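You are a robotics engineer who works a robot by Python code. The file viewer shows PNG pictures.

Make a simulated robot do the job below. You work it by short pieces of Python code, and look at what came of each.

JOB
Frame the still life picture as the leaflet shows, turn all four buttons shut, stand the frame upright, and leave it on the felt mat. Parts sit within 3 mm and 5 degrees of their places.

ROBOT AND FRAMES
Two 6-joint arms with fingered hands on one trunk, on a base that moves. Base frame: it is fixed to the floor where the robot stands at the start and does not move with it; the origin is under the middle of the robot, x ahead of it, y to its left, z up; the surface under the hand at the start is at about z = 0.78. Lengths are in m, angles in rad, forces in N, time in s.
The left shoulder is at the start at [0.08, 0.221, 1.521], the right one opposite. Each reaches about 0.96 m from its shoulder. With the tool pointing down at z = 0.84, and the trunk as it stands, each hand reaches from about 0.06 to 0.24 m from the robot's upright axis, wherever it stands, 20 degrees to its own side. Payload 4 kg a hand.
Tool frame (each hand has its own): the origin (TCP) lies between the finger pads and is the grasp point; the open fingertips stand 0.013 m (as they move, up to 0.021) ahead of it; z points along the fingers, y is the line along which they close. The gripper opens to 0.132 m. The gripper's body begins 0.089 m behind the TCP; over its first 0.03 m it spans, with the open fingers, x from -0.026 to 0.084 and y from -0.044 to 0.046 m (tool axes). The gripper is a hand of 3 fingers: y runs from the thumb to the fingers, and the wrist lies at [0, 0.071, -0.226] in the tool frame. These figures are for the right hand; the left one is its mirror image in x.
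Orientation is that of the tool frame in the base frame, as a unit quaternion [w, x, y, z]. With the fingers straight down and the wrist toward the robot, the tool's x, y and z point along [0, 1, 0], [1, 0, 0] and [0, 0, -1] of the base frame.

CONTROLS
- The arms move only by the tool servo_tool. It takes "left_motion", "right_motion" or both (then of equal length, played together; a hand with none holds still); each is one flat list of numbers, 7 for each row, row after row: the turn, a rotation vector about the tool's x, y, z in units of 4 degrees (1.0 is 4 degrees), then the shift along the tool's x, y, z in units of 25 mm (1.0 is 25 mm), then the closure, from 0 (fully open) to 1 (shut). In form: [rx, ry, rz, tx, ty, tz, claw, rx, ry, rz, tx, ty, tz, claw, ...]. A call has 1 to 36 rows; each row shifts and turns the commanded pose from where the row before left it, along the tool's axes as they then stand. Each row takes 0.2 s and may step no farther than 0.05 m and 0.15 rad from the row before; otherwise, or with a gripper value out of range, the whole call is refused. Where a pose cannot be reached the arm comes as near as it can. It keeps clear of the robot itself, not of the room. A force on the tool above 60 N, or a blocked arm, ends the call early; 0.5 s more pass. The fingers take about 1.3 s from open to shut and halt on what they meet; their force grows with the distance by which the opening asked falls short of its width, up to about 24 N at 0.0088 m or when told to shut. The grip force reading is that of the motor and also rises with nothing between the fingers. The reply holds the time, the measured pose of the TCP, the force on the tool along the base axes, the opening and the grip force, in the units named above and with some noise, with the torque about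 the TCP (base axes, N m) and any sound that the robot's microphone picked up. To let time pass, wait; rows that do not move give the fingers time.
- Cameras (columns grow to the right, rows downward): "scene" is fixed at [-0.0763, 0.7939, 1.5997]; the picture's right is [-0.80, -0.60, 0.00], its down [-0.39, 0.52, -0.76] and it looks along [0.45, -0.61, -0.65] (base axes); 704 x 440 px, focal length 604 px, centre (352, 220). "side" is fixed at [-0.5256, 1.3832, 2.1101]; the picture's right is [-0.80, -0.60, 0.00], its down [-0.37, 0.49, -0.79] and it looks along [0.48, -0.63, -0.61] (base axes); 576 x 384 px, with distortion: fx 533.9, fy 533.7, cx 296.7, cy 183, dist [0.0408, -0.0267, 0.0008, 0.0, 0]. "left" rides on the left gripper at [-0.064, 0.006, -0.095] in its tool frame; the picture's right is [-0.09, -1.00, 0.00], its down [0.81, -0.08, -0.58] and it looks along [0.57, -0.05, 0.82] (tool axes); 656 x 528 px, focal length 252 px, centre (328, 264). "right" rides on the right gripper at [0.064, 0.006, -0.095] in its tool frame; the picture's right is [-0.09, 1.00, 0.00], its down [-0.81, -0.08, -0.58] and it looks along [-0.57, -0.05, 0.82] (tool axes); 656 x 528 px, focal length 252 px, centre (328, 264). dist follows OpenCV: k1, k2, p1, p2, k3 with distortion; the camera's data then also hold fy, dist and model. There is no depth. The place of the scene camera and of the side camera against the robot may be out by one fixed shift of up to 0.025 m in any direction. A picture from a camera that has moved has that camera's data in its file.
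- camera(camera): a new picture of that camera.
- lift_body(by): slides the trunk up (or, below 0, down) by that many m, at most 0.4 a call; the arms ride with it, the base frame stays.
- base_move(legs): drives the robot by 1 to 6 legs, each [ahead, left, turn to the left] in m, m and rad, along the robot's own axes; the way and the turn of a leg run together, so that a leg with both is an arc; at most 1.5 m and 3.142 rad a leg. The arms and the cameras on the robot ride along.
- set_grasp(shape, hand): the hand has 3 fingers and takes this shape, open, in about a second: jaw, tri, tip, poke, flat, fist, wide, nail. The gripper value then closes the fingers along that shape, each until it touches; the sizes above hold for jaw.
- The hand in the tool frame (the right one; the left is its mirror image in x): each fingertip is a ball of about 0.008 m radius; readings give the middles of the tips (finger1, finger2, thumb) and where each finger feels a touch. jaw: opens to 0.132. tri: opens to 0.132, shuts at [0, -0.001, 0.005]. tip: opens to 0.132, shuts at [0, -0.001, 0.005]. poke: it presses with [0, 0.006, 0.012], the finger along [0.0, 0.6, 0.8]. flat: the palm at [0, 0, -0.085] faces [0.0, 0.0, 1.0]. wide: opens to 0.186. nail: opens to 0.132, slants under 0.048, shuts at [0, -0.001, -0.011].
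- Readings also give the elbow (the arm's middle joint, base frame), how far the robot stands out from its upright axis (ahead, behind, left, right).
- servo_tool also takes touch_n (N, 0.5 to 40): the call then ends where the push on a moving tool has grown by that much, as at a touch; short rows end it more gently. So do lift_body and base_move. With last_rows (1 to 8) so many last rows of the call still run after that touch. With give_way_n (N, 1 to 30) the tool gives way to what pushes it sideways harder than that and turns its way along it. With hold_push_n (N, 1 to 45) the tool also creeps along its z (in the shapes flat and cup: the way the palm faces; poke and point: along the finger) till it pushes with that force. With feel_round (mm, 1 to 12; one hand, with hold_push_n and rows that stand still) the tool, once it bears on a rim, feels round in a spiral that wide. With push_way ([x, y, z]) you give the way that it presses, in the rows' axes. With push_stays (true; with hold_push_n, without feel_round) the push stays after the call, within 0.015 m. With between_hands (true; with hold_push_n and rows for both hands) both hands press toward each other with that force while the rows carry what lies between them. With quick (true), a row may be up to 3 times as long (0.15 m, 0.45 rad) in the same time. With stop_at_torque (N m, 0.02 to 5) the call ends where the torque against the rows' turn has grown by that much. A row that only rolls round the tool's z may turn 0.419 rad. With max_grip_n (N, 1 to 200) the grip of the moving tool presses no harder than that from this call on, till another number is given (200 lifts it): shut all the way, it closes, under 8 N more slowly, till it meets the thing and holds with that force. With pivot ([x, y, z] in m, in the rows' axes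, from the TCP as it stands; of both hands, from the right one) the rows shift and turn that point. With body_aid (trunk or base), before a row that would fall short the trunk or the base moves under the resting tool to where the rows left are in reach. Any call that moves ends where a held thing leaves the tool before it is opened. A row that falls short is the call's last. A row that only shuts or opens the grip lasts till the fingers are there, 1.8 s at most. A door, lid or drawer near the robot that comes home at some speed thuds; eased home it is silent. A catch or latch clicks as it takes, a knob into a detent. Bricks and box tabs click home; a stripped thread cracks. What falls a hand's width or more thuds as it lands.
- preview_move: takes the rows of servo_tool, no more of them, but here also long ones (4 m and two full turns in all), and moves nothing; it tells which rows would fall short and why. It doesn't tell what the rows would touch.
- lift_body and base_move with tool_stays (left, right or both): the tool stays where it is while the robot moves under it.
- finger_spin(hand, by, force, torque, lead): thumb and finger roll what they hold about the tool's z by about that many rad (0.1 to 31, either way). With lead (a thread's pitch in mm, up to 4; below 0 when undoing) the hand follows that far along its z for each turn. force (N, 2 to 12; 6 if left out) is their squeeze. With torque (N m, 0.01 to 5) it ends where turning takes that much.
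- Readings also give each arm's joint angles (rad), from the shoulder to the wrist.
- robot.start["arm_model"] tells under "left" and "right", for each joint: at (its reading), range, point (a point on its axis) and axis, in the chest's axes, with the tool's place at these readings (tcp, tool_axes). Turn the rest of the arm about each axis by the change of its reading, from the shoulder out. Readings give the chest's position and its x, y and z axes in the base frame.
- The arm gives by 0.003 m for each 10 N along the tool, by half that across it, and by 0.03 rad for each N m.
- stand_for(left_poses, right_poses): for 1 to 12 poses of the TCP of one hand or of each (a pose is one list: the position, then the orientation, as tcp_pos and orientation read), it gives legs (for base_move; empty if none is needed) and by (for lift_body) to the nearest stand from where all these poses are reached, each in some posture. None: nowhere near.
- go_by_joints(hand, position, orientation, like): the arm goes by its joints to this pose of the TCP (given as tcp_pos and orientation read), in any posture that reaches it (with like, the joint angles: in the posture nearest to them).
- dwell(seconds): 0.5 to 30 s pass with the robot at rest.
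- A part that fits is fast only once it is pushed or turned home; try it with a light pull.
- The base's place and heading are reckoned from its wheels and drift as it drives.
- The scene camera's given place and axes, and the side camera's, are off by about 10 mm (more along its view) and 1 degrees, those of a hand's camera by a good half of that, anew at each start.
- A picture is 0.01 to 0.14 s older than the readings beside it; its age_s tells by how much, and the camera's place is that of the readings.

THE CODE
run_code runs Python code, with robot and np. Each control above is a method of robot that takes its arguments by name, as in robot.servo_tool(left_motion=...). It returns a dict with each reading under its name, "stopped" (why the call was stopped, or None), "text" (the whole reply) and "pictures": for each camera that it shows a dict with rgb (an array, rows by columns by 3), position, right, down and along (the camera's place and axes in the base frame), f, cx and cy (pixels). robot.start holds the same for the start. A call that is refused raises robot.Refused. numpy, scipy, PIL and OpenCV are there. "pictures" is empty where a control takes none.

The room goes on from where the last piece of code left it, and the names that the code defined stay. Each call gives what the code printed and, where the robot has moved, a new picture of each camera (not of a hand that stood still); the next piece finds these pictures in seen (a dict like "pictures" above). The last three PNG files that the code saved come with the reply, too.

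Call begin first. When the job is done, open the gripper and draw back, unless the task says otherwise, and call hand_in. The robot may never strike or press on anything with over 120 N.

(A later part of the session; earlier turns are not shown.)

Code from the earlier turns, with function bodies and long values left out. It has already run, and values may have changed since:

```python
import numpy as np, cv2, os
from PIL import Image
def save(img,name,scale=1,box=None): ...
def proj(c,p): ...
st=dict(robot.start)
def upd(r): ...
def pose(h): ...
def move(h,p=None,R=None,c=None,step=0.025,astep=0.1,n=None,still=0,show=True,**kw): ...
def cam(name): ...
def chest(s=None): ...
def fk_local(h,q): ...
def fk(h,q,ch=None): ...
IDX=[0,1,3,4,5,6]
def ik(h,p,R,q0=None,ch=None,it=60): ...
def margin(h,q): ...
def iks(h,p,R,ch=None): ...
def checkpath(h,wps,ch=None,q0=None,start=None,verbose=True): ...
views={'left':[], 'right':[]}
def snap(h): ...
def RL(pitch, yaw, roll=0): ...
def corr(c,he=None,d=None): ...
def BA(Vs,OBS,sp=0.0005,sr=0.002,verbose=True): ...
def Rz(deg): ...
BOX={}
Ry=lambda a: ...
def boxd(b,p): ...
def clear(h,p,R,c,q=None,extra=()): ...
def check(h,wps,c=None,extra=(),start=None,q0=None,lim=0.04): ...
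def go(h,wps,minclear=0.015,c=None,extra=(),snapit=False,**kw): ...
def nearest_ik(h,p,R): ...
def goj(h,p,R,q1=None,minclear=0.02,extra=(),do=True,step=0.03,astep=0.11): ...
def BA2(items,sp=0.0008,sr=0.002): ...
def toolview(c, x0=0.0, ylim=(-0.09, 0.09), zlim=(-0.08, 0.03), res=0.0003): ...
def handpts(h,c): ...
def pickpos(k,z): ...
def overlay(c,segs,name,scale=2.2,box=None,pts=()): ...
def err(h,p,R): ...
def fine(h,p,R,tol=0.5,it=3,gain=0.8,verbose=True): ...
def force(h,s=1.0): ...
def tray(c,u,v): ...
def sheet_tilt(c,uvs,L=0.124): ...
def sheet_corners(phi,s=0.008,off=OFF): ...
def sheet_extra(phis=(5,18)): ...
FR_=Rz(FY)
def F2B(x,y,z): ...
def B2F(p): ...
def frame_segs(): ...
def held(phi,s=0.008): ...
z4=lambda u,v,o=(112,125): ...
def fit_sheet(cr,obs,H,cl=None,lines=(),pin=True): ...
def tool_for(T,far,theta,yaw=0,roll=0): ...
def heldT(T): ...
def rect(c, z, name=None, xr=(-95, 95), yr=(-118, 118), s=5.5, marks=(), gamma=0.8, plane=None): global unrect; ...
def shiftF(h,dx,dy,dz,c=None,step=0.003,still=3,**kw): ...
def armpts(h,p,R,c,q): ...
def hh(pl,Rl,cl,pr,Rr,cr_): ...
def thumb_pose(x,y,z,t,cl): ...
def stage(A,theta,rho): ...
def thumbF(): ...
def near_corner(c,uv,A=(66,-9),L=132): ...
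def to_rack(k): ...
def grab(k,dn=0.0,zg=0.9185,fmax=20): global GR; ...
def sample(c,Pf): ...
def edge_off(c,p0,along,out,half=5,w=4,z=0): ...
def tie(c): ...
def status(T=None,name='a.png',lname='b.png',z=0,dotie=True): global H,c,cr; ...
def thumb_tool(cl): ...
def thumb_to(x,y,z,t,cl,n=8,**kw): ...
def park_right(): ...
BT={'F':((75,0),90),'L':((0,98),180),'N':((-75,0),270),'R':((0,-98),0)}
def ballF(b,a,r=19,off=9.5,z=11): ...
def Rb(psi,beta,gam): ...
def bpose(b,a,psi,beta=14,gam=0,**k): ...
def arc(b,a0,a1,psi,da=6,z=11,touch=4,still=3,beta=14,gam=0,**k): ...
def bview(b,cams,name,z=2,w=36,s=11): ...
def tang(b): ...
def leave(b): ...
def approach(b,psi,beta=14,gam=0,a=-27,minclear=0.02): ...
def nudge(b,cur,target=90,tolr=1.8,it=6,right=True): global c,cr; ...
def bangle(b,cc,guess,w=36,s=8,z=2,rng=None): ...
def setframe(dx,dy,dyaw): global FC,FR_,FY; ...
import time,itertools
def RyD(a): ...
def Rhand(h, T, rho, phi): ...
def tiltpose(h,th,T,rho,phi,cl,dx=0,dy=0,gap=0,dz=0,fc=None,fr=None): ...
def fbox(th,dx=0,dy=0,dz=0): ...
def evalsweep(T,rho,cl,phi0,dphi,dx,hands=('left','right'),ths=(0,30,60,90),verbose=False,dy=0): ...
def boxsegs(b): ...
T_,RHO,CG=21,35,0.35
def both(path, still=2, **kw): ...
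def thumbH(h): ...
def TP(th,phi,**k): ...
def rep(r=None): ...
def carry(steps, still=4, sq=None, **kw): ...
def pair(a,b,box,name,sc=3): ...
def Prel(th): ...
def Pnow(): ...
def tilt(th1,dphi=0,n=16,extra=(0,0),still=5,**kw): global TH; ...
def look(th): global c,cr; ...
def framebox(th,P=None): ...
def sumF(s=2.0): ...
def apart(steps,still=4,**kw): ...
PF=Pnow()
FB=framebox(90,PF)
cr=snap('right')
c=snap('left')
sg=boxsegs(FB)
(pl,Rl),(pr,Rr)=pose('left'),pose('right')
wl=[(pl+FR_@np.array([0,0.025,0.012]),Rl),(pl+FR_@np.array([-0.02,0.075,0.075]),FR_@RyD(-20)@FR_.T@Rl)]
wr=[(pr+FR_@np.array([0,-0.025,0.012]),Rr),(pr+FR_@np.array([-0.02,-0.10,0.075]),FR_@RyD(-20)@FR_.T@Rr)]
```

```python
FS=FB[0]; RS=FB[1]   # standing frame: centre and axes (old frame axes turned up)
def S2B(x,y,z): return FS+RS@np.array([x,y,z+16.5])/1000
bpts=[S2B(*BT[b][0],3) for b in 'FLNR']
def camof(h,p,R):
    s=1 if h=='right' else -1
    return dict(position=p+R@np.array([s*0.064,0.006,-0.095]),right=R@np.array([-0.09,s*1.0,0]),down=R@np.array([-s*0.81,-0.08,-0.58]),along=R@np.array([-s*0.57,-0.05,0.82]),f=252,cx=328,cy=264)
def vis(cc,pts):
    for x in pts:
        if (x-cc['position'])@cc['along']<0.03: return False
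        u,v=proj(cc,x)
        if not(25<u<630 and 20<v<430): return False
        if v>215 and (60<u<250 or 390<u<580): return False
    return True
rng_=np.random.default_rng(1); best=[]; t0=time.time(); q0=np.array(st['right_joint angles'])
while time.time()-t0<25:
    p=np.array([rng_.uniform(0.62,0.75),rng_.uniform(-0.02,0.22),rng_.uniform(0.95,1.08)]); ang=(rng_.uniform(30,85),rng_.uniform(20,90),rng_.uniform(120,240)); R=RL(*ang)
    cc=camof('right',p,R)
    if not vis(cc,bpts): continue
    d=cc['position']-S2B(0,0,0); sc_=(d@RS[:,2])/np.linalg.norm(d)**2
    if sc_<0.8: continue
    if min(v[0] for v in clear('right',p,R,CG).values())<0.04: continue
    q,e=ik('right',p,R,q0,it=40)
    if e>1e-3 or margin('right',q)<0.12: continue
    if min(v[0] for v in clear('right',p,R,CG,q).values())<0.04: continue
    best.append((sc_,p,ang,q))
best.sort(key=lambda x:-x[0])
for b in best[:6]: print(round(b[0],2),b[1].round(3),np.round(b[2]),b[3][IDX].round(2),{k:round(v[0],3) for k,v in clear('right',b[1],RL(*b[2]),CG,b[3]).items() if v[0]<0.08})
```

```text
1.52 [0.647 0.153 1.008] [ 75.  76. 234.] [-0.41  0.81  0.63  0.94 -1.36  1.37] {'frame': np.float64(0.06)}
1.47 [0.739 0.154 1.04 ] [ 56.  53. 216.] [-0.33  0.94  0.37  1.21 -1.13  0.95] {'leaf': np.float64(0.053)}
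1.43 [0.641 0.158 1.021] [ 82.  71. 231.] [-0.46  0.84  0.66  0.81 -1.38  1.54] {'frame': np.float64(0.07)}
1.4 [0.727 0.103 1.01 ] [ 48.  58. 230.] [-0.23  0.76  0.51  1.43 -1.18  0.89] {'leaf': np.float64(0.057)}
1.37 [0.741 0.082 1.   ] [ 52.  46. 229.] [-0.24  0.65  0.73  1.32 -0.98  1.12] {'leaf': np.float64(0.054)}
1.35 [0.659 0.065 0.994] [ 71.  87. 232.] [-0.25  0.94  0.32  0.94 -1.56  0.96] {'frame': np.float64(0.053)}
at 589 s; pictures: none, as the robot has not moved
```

```python
pv,Rv=best[3][1],RL(*best[3][2])
ok=goj('right',np.array([0.66,-0.02,1.05]),Rv,minclear=0.04)
if ok: ok=go('right',[(pv,Rv)],minclear=0.04,snapit=True,step=0.015)
cr=snap('right')
def rectS(cc,z,name,s=5,front=False,gamma=0.7):
    k=corr(cc); xs=np.arange(-100,100,1/s); ys=np.arange(-125,125,1/s)
    if front: ys=-ys
    Y,X=np.meshgrid(ys,xs); Pw=FS+np.stack([X,Y,np.full_like(X,z+16.5)],-1)@RS.T/1000
    d=Pw-k['position']; zz=d@k['along']; u=k['cx']+k['f']*(d@k['right'])/zz-0.5; v=k['cy']+k['f']*(d@k['down'])/zz-0.5
    im=cv2.remap(np.ascontiguousarray(cc['rgb']),u.astype(np.float32),v.astype(np.float32),cv2.INTER_CUBIC); im=(255*(im/255.)**gamma).astype(np.uint8)
    Image.fromarray(im).save(name); return im
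rectS(cr,0,'a.png'); overlay(cr,[],'b.png',2)
```

```text
n 28 q1 [-0.03  0.39  1.27  1.32 -1.46  1.24] 
right p [ 0.6599 -0.0213  1.049 ] z [ 0.355  0.567 -0.743] y [ 0.239 -0.824 -0.514] F [-0.1, -0.5, 0.3] T [0.0, 0.01, 0.0] gap 0.0865 grip 0.0 stop None
to [0.727  0.1029 1.0097] q [-0.23  0.76  0.53  1.42 -1.18  0.9 ] mg 0.49 err 0.0002 jump 0.16 
right p [0.7281 0.1029 1.0089] z [ 0.354  0.569 -0.742] y [ 0.241 -0.822 -0.515] F [0.4, -0.2, 0.3] T [0.0, -0.01, -0.01] gap 0.0865 grip 0.1 stop None
at 598 s; pictures: scene, right, side, a.png, b.png
```

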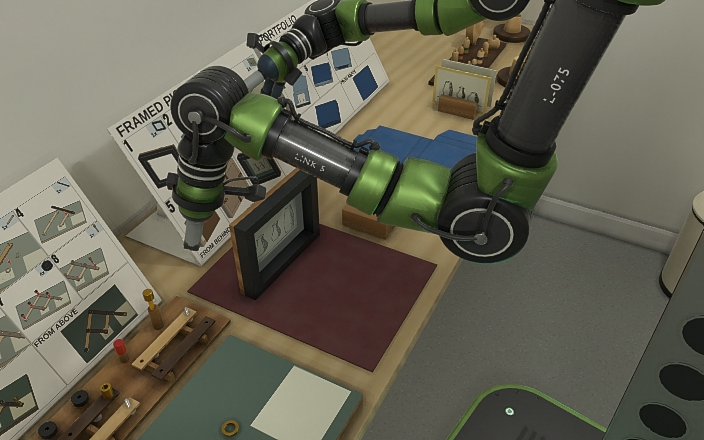

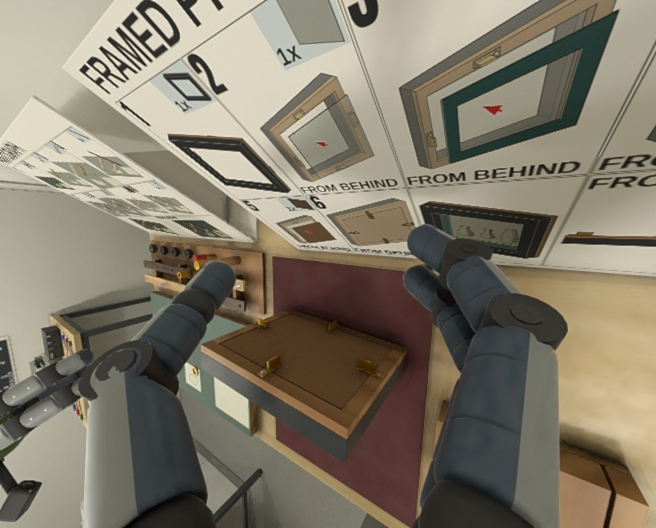

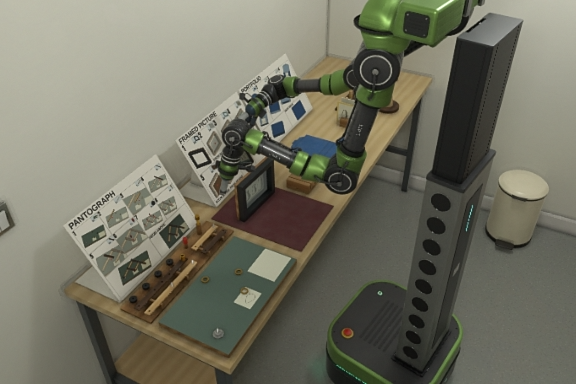

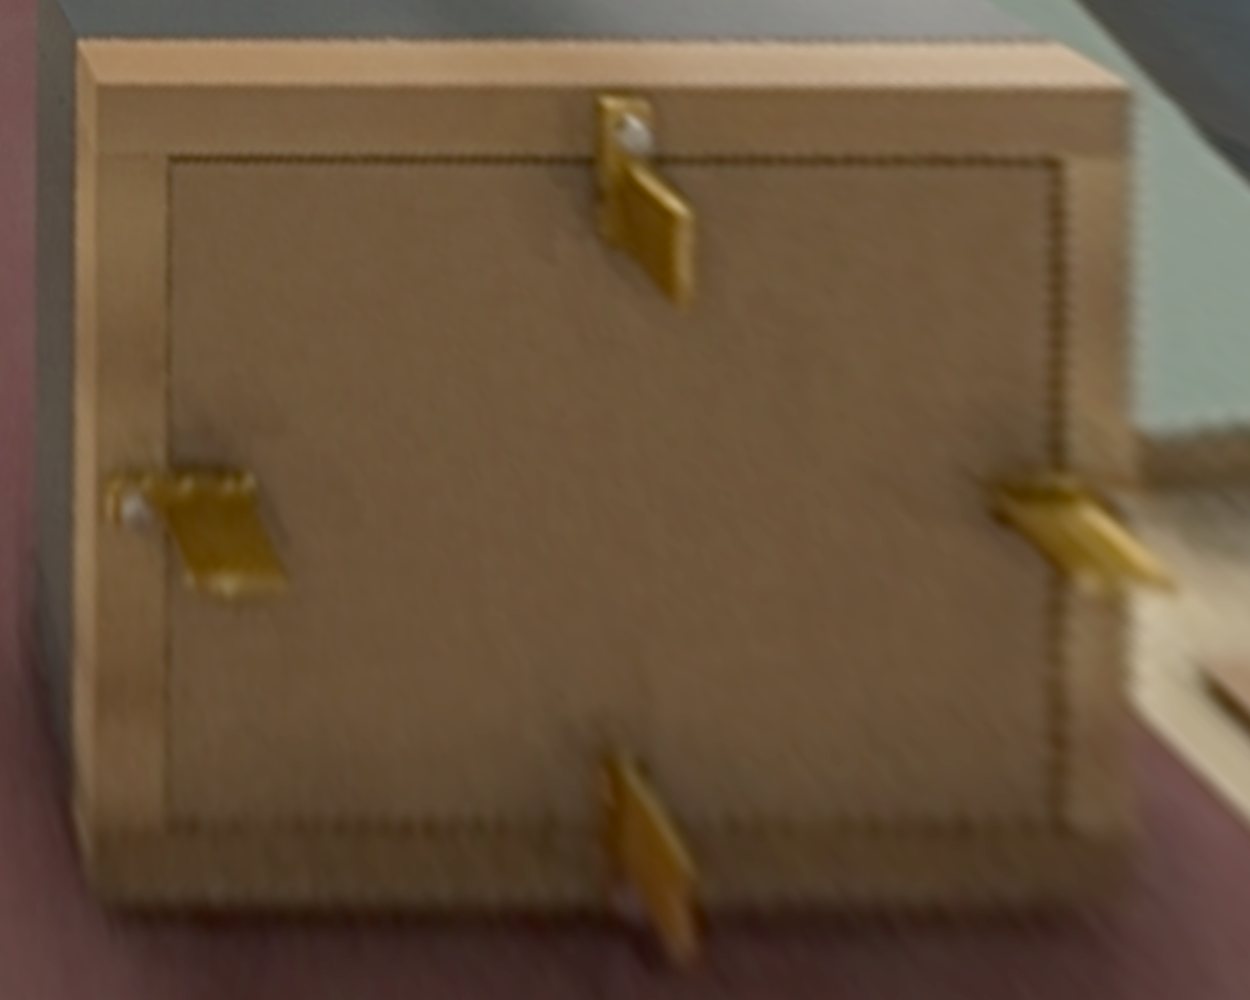

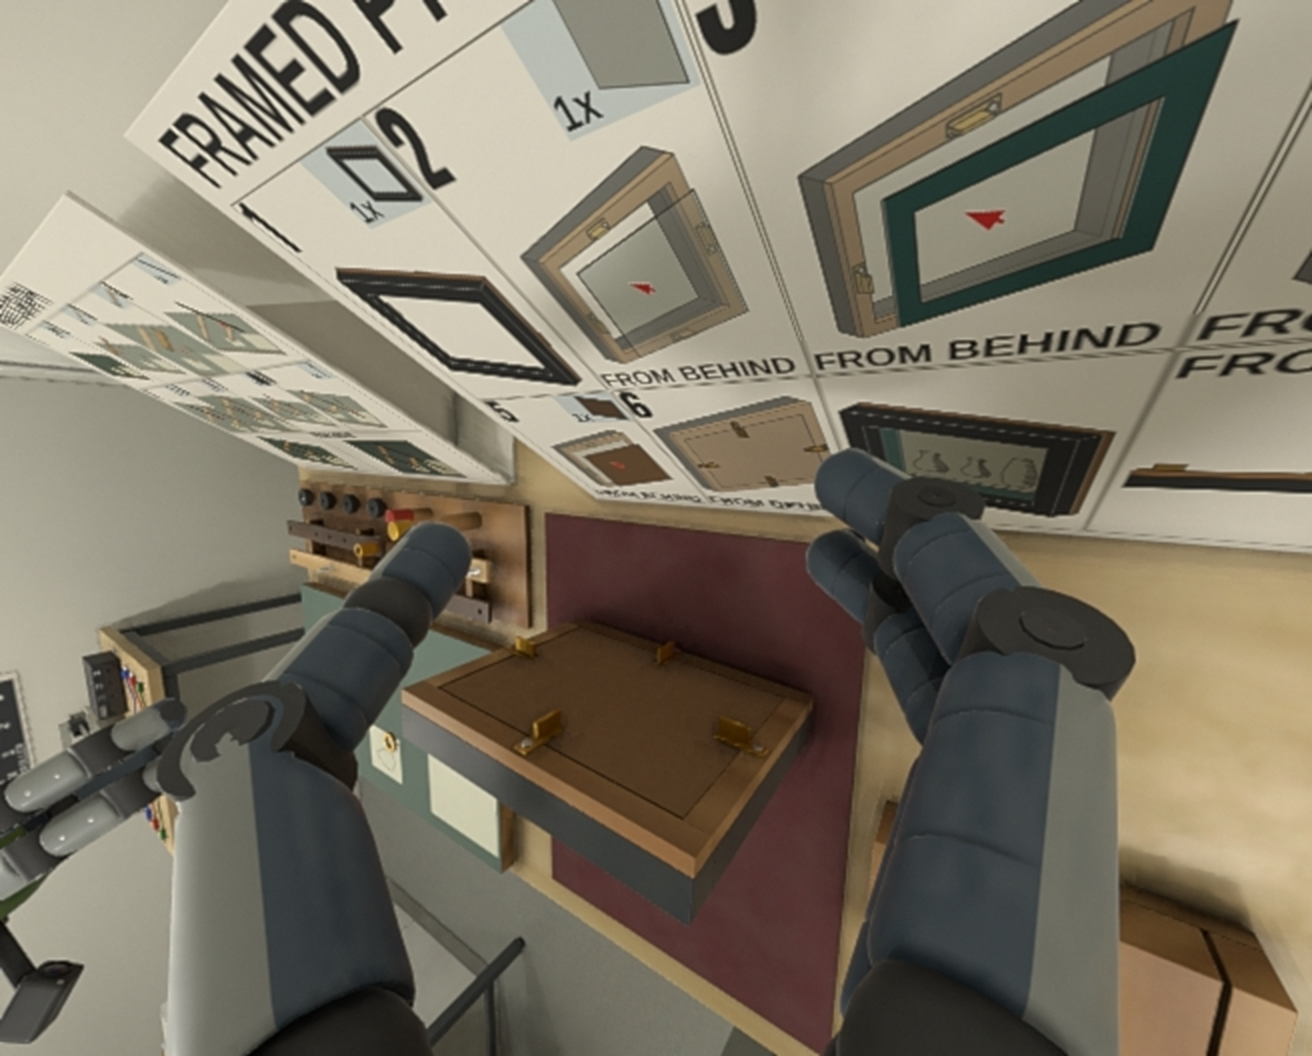

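```python
ok=go('right',[(np.array([0.66,-0.03,1.05]),Rv)],minclear=0.04,step=0.018)
if ok: ok=goj('right',np.array([0.52,-0.28,1.08]),RL(42,5,160),minclear=0.04)
fp=[S2B(x,y,-33) for x in (-82,82) for y in (-105,105)]
q0=np.array(st['left_joint angles']); best=[]; t0=time.time()
while time.time()-t0<15:
    p=np.array([rng_.uniform(0.36,0.48),rng_.uniform(0.15,0.35),rng_.uniform(0.86,1.0)]); ang=(rng_.uniform(-10,45),rng_.uniform(-40,15),rng_.uniform(-30,30)); R=RL(*ang)
    cc=camof('left',p,R)
    if not vis(cc,[S2B(x,y,-9) for x in (-60,0,60) for y in (-85,0,85)]): continue
    if min(v[0] for v in clear('left',p,R,0).values())<0.05: continue
    q,e=ik('left',p,R,q0,it=40)
    if e>1e-3 or margin('left',q)<0.15: continue
    if min(v[0] for v in clear('left',p,R,0,q).values())<0.05: continue
    d=cc['position']-S2B(0,0,-9); best.append((-(d@RS[:,2])/np.linalg.norm(d)**1.5,p,ang,q))
best.sort(key=lambda x:-x[0])
for b in best[:6]: print(round(b[0],2),b[1].round(3),np.round(b[2]),b[3][IDX].round(2),{k:round(v[0],3) for k,v in clear('left',b[1],RL(*b[2]),0,b[3]).items() if v[0]<0.09})
```

```text
to [ 0.66 -0.03  1.05] q [-0.01  0.38  1.28  1.32 -1.47  1.24] mg 0.53 err 0.0000 jump 0.11 
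right p [ 0.66   -0.0302  1.0512] z [ 0.35   0.572 -0.742] y [ 0.251 -0.82  -0.514] F [0.8, -1.3, 0.2] T [0.02, 0.02, 0.03] gap 0.0865 grip 0.2 stop None
n 11 q1 [ 0.44 -0.1   2.09  0.85 -1.79  0.7 ] 
right p [ 0.5185 -0.2801  1.0819] z [ 0.742  0.065 -0.667] y [ 0.306 -0.919  0.251] F [-0.1, -0.3, -0.1] T [0.03, 0.04, 0.0] gap 0.0865 grip 0.0 stop None
1.89 [0.433 0.216 0.873] [11.  1. 15.] [ 0.4  -0.4   1.36  1.57 -1.   -0.6 ] {'table': np.float64(0.063), 'frame': np.float64(0.084)}
1.84 [0.407 0.164 0.874] [ 9.  2. -2.] [ 0.06 -0.44  1.27  2.14 -0.9  -0.76] {'table': np.float64(0.067), 'rack': np.float64(0.084)}
1.83 [0.439 0.171 0.898] [  9.   5. -27.] [-0.06 -0.37  1.22  2.59 -0.99 -0.68] {'table': np.float64(0.057)}
1.77 [0.411 0.169 0.896] [ 6.  6. 22.] [-0.09 -0.51  1.46  2.02 -0.52 -0.9 ] {'table': np.float64(0.078), 'rack': np.float64(0.086)}
1.75 [0.379 0.16  0.882] [7. 0. 5.] [ 0.1  -0.5   1.32  2.04 -0.93 -0.84] {'table': np.float64(0.07)}
1.75 [0.37  0.176 0.875] [  6.  -4. -10.] [ 0.5  -0.42  1.16  1.83 -1.39 -0.67] {'table': np.float64(0.061)}
at 603 s; pictures: scene, right, side
```

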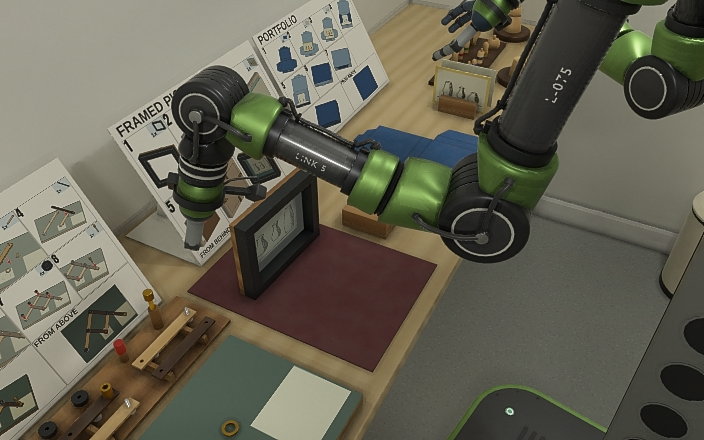

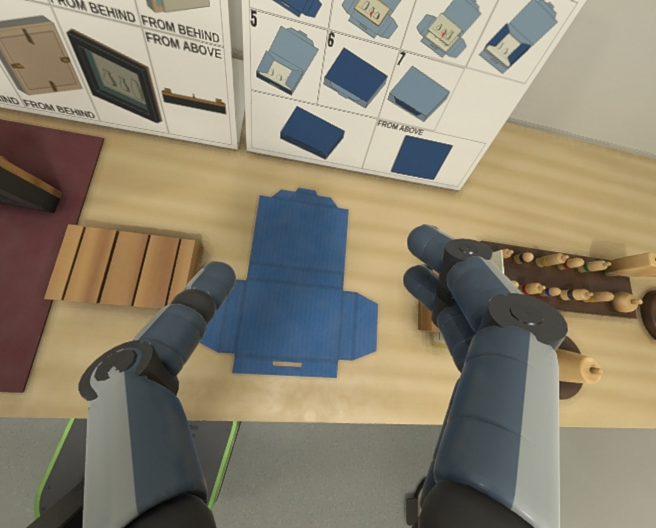

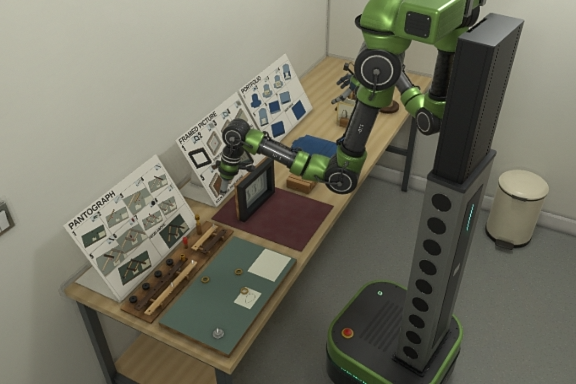

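```python
q0=np.array(st['left_joint angles']); best=[]; t0=time.time()
while time.time()-t0<15:
    p=np.array([rng_.uniform(0.38,0.46),rng_.uniform(0.17,0.30),rng_.uniform(0.87,0.98)]); ang=(rng_.uniform(35,75),rng_.uniform(-25,15),rng_.uniform(150,200)); R=RL(*ang)
    cc=camof('left',p,R)
    if not vis(cc,[S2B(x,y,-9) for x in (-60,0,60) for y in (-85,0,85)]): continue
    if min(v[0] for v in clear('left',p,R,0).values())<0.06: continue
    q,e=ik('left',p,R,q0,it=40)
    if e>1e-3 or margin('left',q)<0.15: continue
    if min(v[0] for v in clear('left',p,R,0,q).values())<0.06: continue
    d=cc['position']-S2B(0,0,-9); best.append((-(d@RS[:,2])/np.linalg.norm(d)**1.5-0.1*np.abs(q-q0).sum(),p,ang,q))
best.sort(key=lambda x:-x[0])
for b in best[:4]: print(round(b[0],2),b[1].round(3),np.round(b[2]),b[3][IDX].round(2),{k:round(v[0],3) for k,v in clear('left',b[1],RL(*b[2]),0,b[3]).items() if v[0]<0.09})
if best:
    pv,Rv=best[0][1],RL(*best[0][2]); p0,R0=pose('left')
    ok=go('left',[(np.array([0.45,0.33,1.02]),R0),(pv+np.array([0,0.01,0.05]),Rv)],minclear=0.04,step=0.018)
    if ok: ok=go('left',[(pv,Rv)],minclear=0.04,c=0,step=0.01,snapit=True)
    c=snap('left'); rectS(c,-7,'a.png',front=True)
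```

```text
1.56 [0.452 0.227 0.933] [ 44.  -6. 154.] [-0.19 -0.39  1.93 -0.7  -1.24 -0.65] {'frame': np.float64(0.062)}
1.56 [0.448 0.219 0.935] [ 41.   1. 159.] [-0.32 -0.39  1.9  -0.82 -1.32 -0.44] {'frame': np.float64(0.065)}
1.54 [0.439 0.214 0.933] [ 44.   2. 156.] [-0.34 -0.38  1.92 -0.76 -1.42 -0.43] {'frame': np.float64(0.068)}
1.54 [0.443 0.201 0.936] [ 44.  10. 160.] [-0.44 -0.32  1.87 -0.81 -1.58 -0.33] {'frame': np.float64(0.061)}
to [0.45 0.33 1.02] q [ 0.42 -0.16  2.11 -0.16 -1.72 -1.33] mg 0.28 err 0.0000 jump 0.05 
to [0.452  0.2366 0.983 ] q [-0.15 -0.4   2.09 -0.66 -1.32 -0.77] mg 0.38 err 0.0000 jump 0.12 
left p [0.4483 0.3315 1.0182] z [ 0.528 -0.304 -0.793] y [ 0.41  -0.726  0.552] F [-0.7, -0.1, -0.3] T [0.01, 0.03, -0.01] gap 0.0863 grip 0.0 stop None
left p [0.453  0.2383 0.9817] z [ 0.714 -0.07  -0.697] y [ 0.212 -0.927  0.311] F [0.3, -1.5, -0.1] T [-0.01, -0.01, 0.01] gap 0.0863 grip 0.1 stop None
to [0.452  0.2266 0.933 ] q [-0.19 -0.39  1.93 -0.69 -1.24 -0.65] mg 0.53 err 0.0000 jump 0.06 
left p [0.453  0.2252 0.9335] z [ 0.714 -0.073 -0.696] y [ 0.209 -0.927  0.312] F [-0.4, -0.3, 0.7] T [0.02, 0.02, -0.01] gap 0.1321 grip 0.1 stop None
at 608 s; pictures: scene, left, side, a.png
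```

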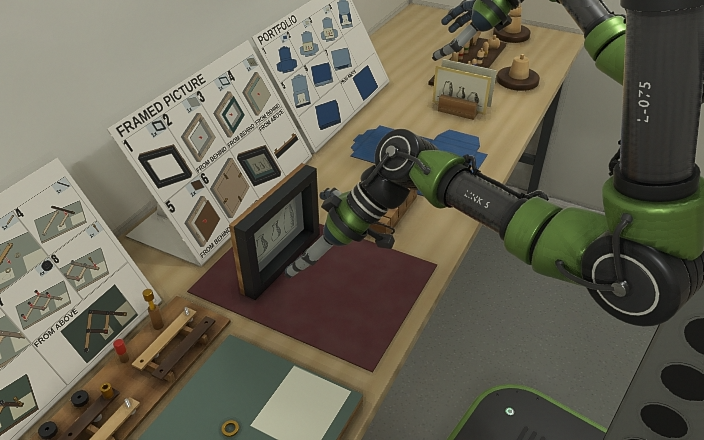

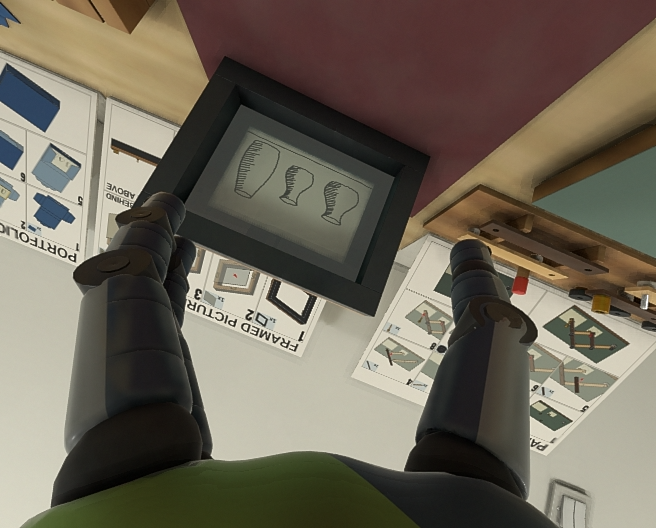

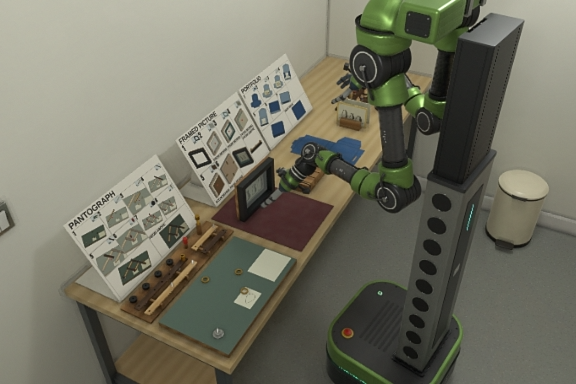

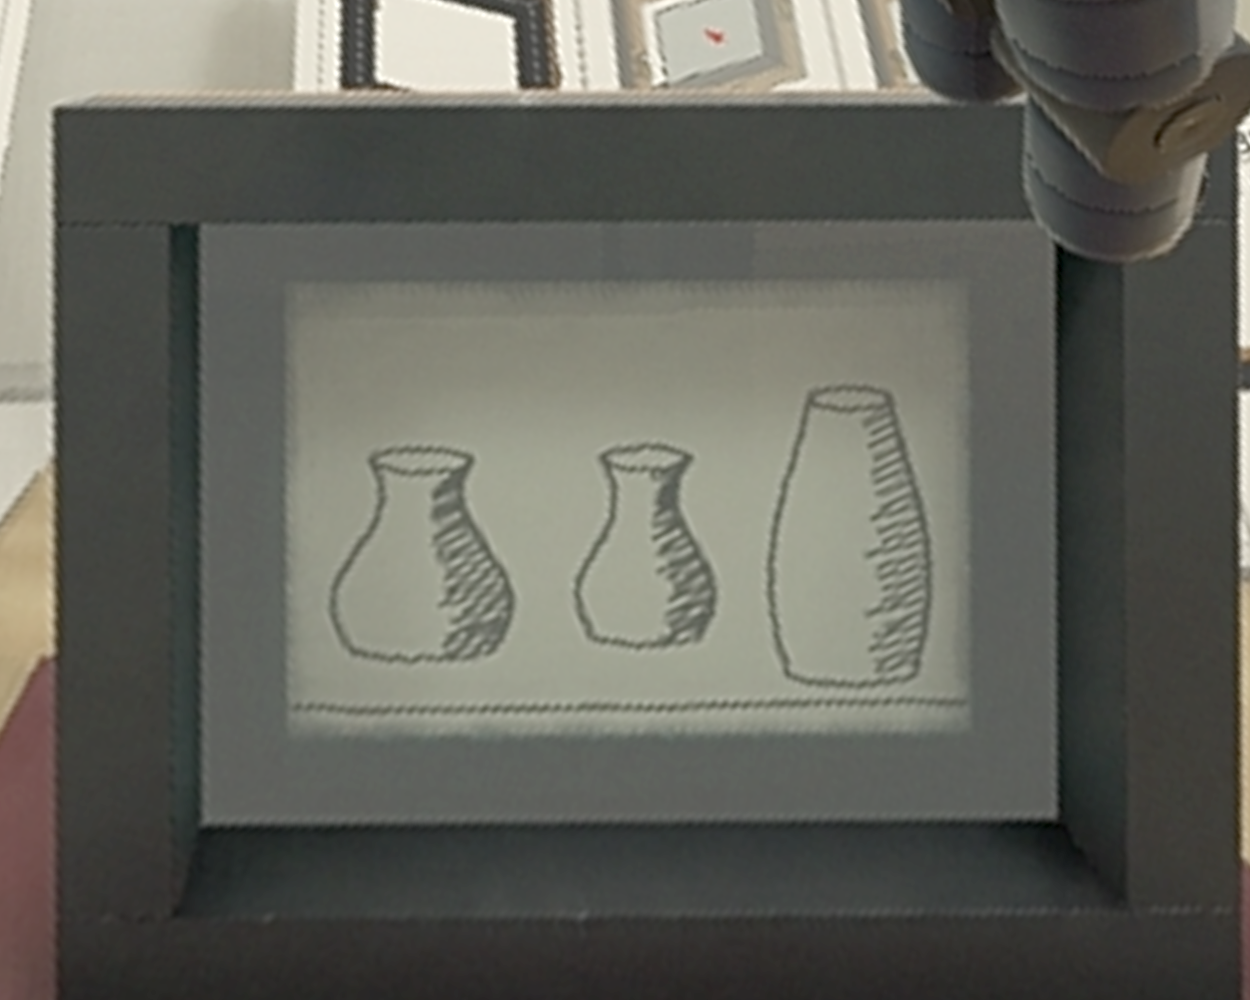

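```python
p0,R0=pose('left')
ok=go('left',[(np.array([0.42,0.27,1.0]),R0),(np.array([0.42,0.36,1.06]),RL(42,0,154))],minclear=0.04,step=0.018)
move('right',c=0,n=4,still=3,show=False)
print(len(views['left']),len(views['right']))
def tealness(v):
    a=v['rgb'].astype(int); m=(a[...,1]>a[...,0]+18)&(a[...,2]>a[...,0]+10)&(a[...,1]>=a[...,2])&(a[...,1]<110); return m.sum()
al=[(h,i,tealness(v)) for h in views for i,v in enumerate(views[h])]
sel=sorted(sorted(al,key=lambda x:-x[2])[:24],key=lambda x:(x[0],x[1]))[::2]; print(sel)
ims=[Image.fromarray(views[h][i]['rgb']).resize((410,330)) for h,i,_ in sel]
o=Image.new('RGB',(410*4,330*3))
for k,im in enumerate(ims): o.paste(im,(410*(k%4),330*(k//4)))
o.save('a.png')
save(robot.start['pictures']['scene']['rgb'],'b.png',5,(200,120,440,300))
```

```text
to [0.42 0.27 1.  ] q [-0.   -0.5   2.2  -0.61 -1.25 -0.9 ] mg 0.37 err 0.0000 jump 0.06 
to [0.42 0.36 1.06] q [ 0.37 -0.44  2.32 -0.44 -1.25 -1.21] mg 0.24 err 0.0000 jump 0.05 
left p [0.4217 0.2681 1.0005] z [ 0.714 -0.075 -0.696] y [ 0.208 -0.927  0.313] F [-0.4, -0.1, -0.5] T [0.0, 0.0, 0.01] gap 0.1321 grip 0.0 stop None
left p [0.4212 0.3274 1.0369] z [ 0.729 -0.032 -0.684] y [ 0.261 -0.911  0.32 ] F [0.4, 0.2, -0.6] T [-0.01, 0.02, 0.02] gap 0.1321 grip 0.0 stop None
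clock: 611.3
left_tcp_pos: [0.4212, 0.3274, 1.0369]
left_orientation: [0.098, 0.898, 0.187, 0.385]
left_contact_force: [0.4, 0.2, -0.6]
left_ft_torque: [-0.01, 0.02, 0.02]
left_finger_gap: 0.1321
left_grasp_force: 0.0
left_shape: jaw
left_fingertips: [[-0.0117, 0.0738, 0.0052], [0.0125, 0.0733, 0.0054], [-0.0005, -0.0751, 0.0043]]
left_joint angles: [0.255, -0.487, 0.0, 2.293, -0.49, -1.227, -1.122]
left_elbow: [-0.0582, 0.1858, 1.1712]
left hand out of reach, approached as far as the arm can: row 5 (row 5: the arm would meet the robot's body; short by 0.01 m and 0.017 rad)
right_tcp_pos: [0.5179, -0.2817, 1.0815]
right_orientation: [0.052, 0.893, 0.194, 0.403]
right_contact_force: [0.0, -0.1, 0.2]
right_ft_torque: [0.01, -0.01, -0.01]
right_finger_gap: 0.0865
right_grasp_force: 0.1
right_shape: jaw
right_fingertips: [[0.0114, 0.0493, 0.0064], [-0.012, 0.0502, 0.0056], [-0.0007, -0.0521, 0.0043]]
right_joint angles: [0.447, -0.112, 0.0, 2.105, 0.859, -1.794, 0.698]
right_elbow: [0.0773, -0.2207, 1.1447]
left joints allow a turn about the tool's z of: [0.0, 0.0]
trunk travel left (down, up): [-0.773, 0.067]
robot x, y, heading: [0.0005, 0.002, -0.003]
stands out: [0.559, 0.29, 0.41, 0.424]
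chest position: [0.0016, 0.0003, 1.5207]
chest axes: [[1.0, 0.0, -0.001], [0.0, 1.0, 0.0002], [0.001, -0.0002, 1.0]]
107 63
[('left', 2, np.int64(15682)), ('left', 6, np.int64(13424)), ('left', 16, np.int64(6273)), ('left', 44, np.int64(23848)), ('left', 48, np.int64(17471)), ('left', 50, np.int64(8938)), ('left', 52, np.int64(7758)), ('left', 54, np.int64(9176)), ('right', 5, np.int64(7670)), ('right', 15, np.int64(10617)), ('right', 17, np.int64(9584)), ('right', 19, np.int64(9388))]
at 614 s; pictures: scene, right, left, side, a.png, b.png
```

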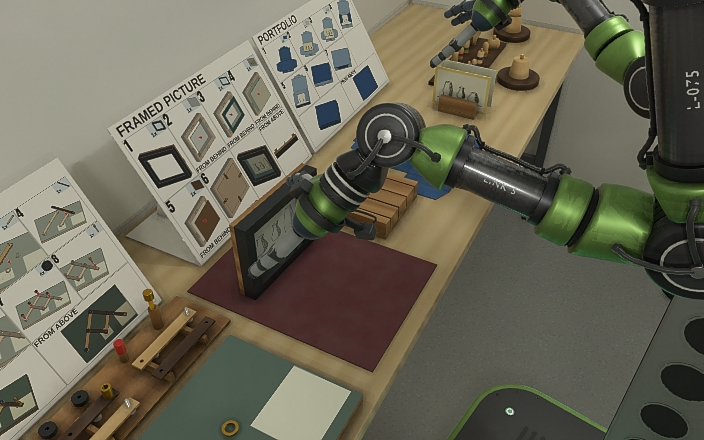

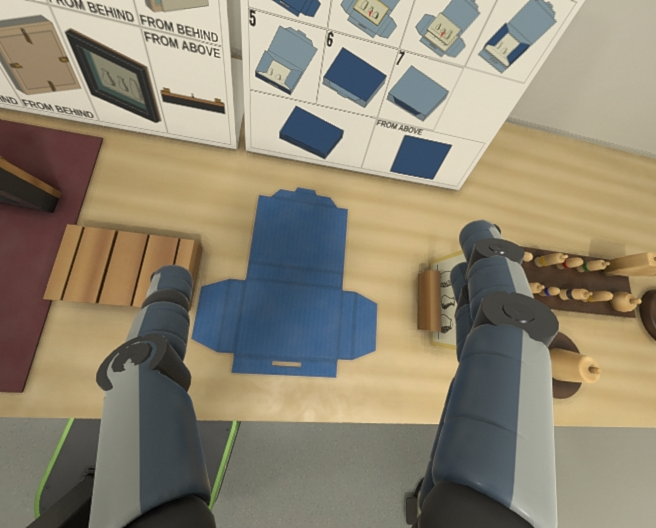

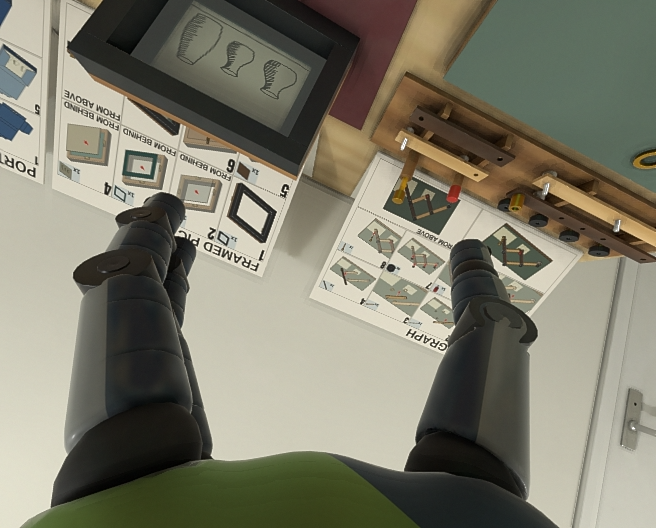

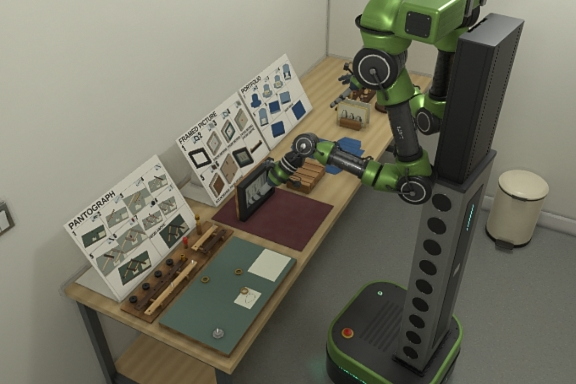

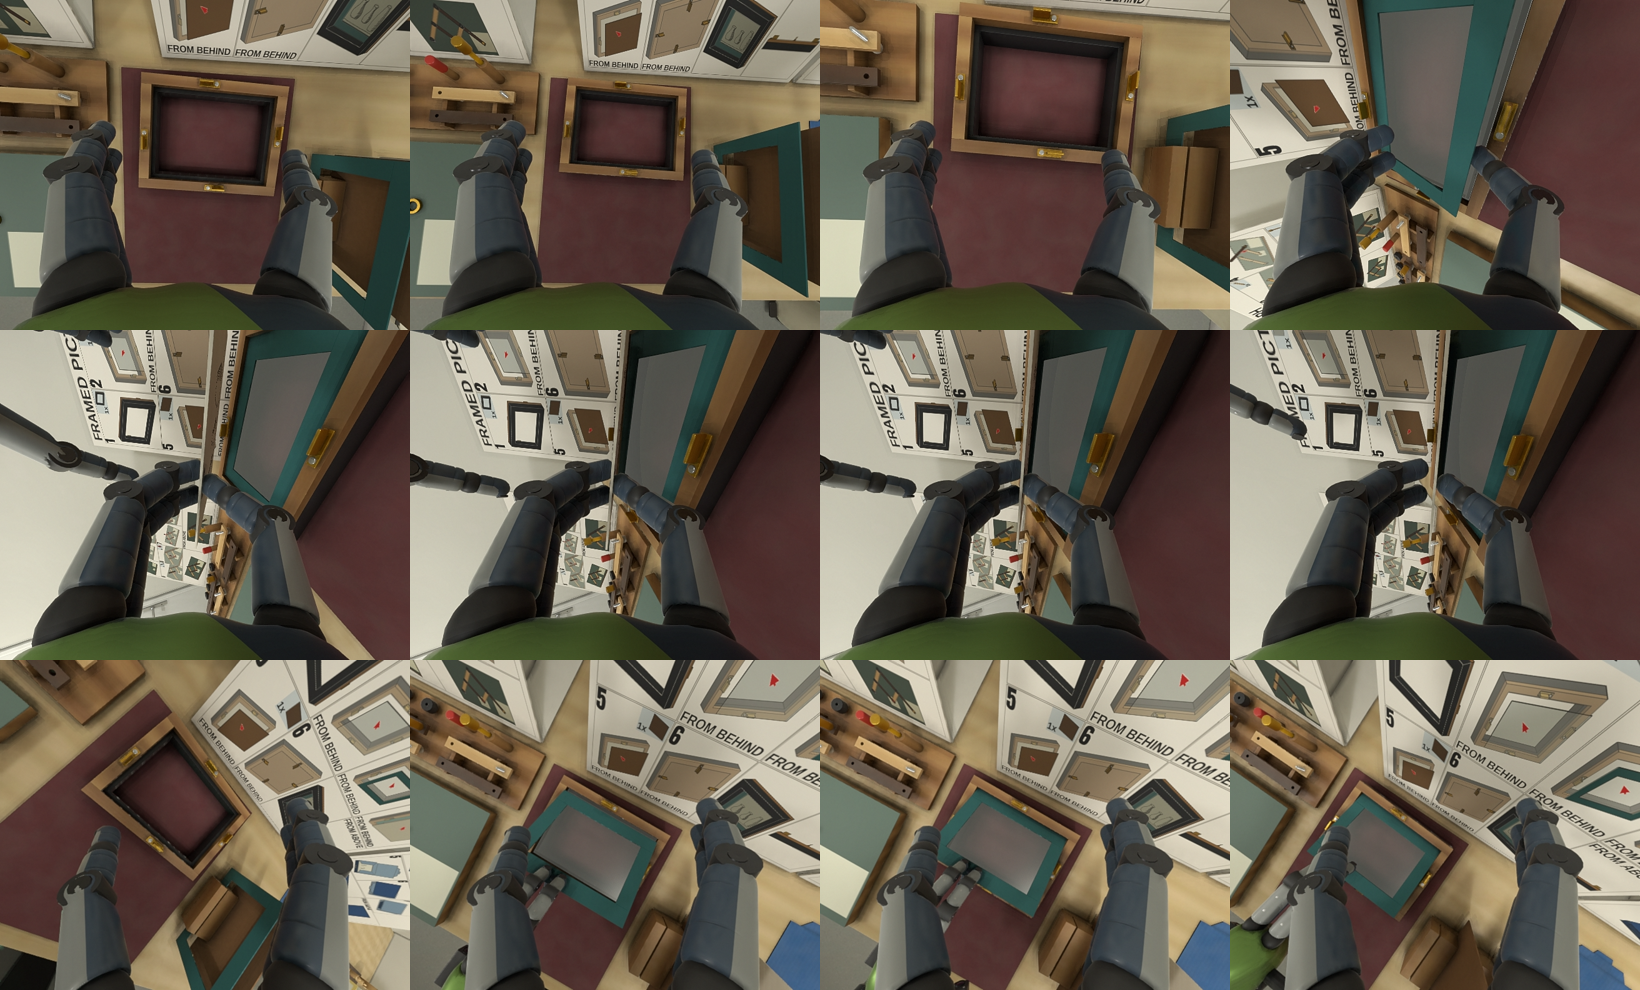

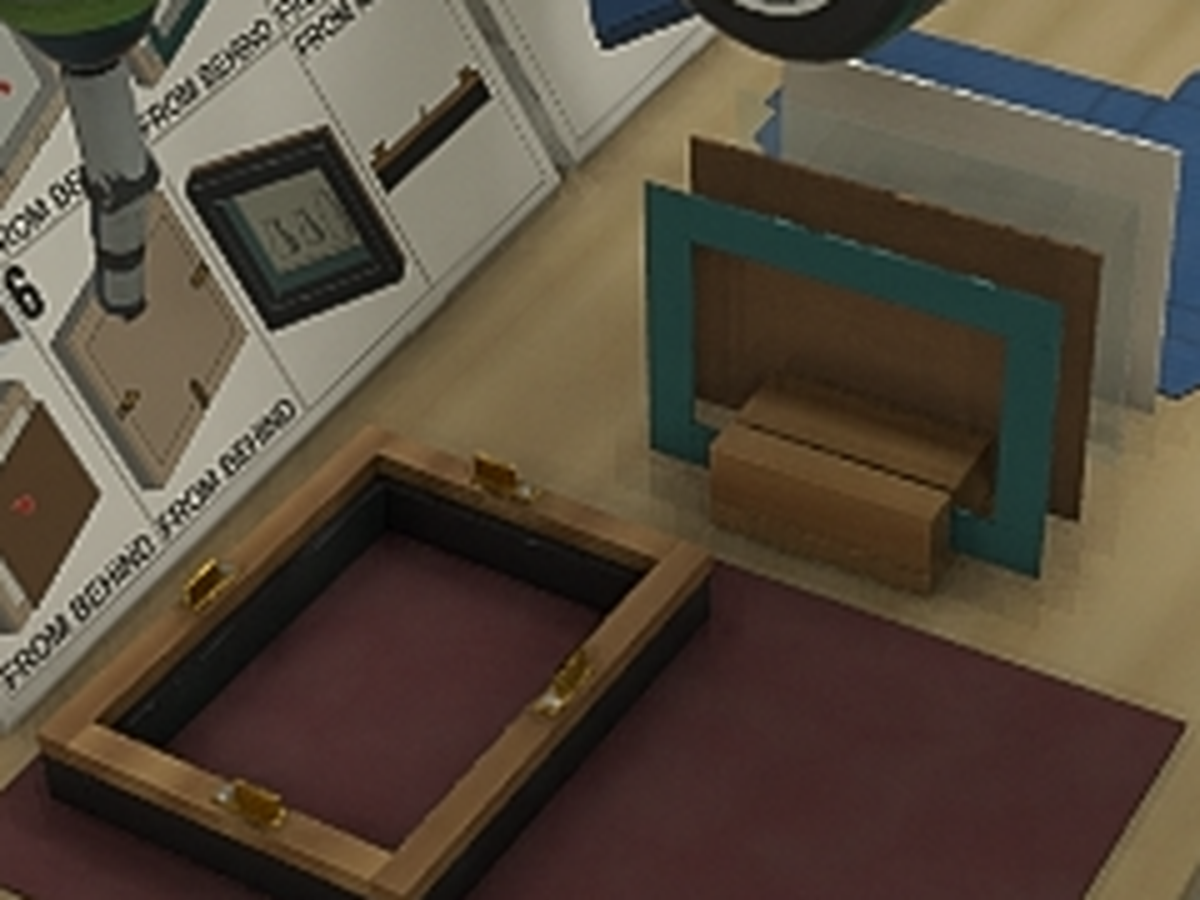

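```python
p0,R0=pose('left')
ok=go('left',[(np.array([0.49,0.42,1.08]),R0)],minclear=0.06,step=0.015)
s0=cam('scene')
r=upd(robot.dwell(seconds=10)); print(r['left_mean force'],r['right_mean force'],r['left_finger_gap'],r['right_finger_gap'],r.get('sound'))
s1=cam('scene')
print({h:round(clear(h,*pose(h),0)['frame'][0],3) for h in ('left','right')})
o=Image.new('RGB',(1408,440)); o.paste(Image.fromarray(robot.start['pictures']['scene']['rgb']),(0,0)); o.paste(Image.fromarray(s1['rgb']),(704,0)); o.save('a.png')
o=Image.new('RGB',(1152,384)); o.paste(Image.fromarray(robot.start['pictures']['side']['rgb']),(0,0)); o.paste(Image.fromarray(cam('side')['rgb']),(576,0)); o.resize((1728,576),Image.LANCZOS).save('b.png')
c=snap('left'); overlay(c,boxsegs(FB),'c.png',2)
```

```text
to [0.49 0.42 1.08] q [ 0.49 -0.16  2.17 -0.33 -1.33 -1.42] mg 0.29 err 0.0000 jump 0.05 
left p [0.4213 0.3274 1.037 ] z [ 0.729 -0.032 -0.684] y [ 0.261 -0.911  0.32 ] F [-0.3, 0.0, -0.2] T [0.02, -0.02, -0.01] gap 0.1321 grip 0.1 stop None
clock: 614.0
left_tcp_pos: [0.4213, 0.3274, 1.037]
left_orientation: [0.098, 0.898, 0.187, 0.385]
left_contact_force: [-0.3, 0.0, -0.2]
left_ft_torque: [0.02, -0.02, -0.01]
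left_finger_gap: 0.1321
left_grasp_force: 0.1
left_shape: jaw
left_fingertips: [[-0.0117, 0.0738, 0.0052], [0.0125, 0.0733, 0.0054], [-0.0005, -0.0751, 0.0043]]
left_joint angles: [0.253, -0.487, 0.0, 2.293, -0.492, -1.227, -1.121]
left_elbow: [-0.0582, 0.1858, 1.1712]
left hand out of reach, approached as far as the arm can: row 1 (row 1: the arm would meet the robot's body; short by 0.013 m and 0.0 rad)
right_tcp_pos: [0.5179, -0.2817, 1.0815]
right_orientation: [0.052, 0.893, 0.194, 0.403]
right_contact_force: [0.0, 0.0, -0.3]
right_ft_torque: [0.0, 0.02, -0.02]
right_finger_gap: 0.1319
right_grasp_force: 0.0
right_shape: jaw
right_fingertips: [[0.0128, 0.0753, 0.0055], [-0.0119, 0.0751, 0.0057], [-0.0006, -0.0748, 0.0037]]
right_joint angles: [0.447, -0.112, 0.0, 2.105, 0.859, -1.794, 0.698]
right_elbow: [0.0773, -0.2207, 1.1447]
left joints allow a turn about the tool's z of: [0.0, 0.0]
trunk travel left (down, up): [-0.773, 0.067]
robot x, y, heading: [0.0005, 0.002, -0.003]
stands out: [0.565, 0.29, 0.41, 0.424]
chest position: [0.0015, 0.0003, 1.5207]
chest axes: [[1.0, 0.0, -0.0009], [0.0, 1.0, 0.0001], [0.0009, -0.0001, 1.0]]
[0.13, 0.06, -0.06] [0.08, -0.06, -0.06] 0.1321 0.1319 None
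{'left': np.float64(0.136), 'right': np.float64(0.32)}
at 624 s; pictures: scene, side, a.png, b.png, c.png
```

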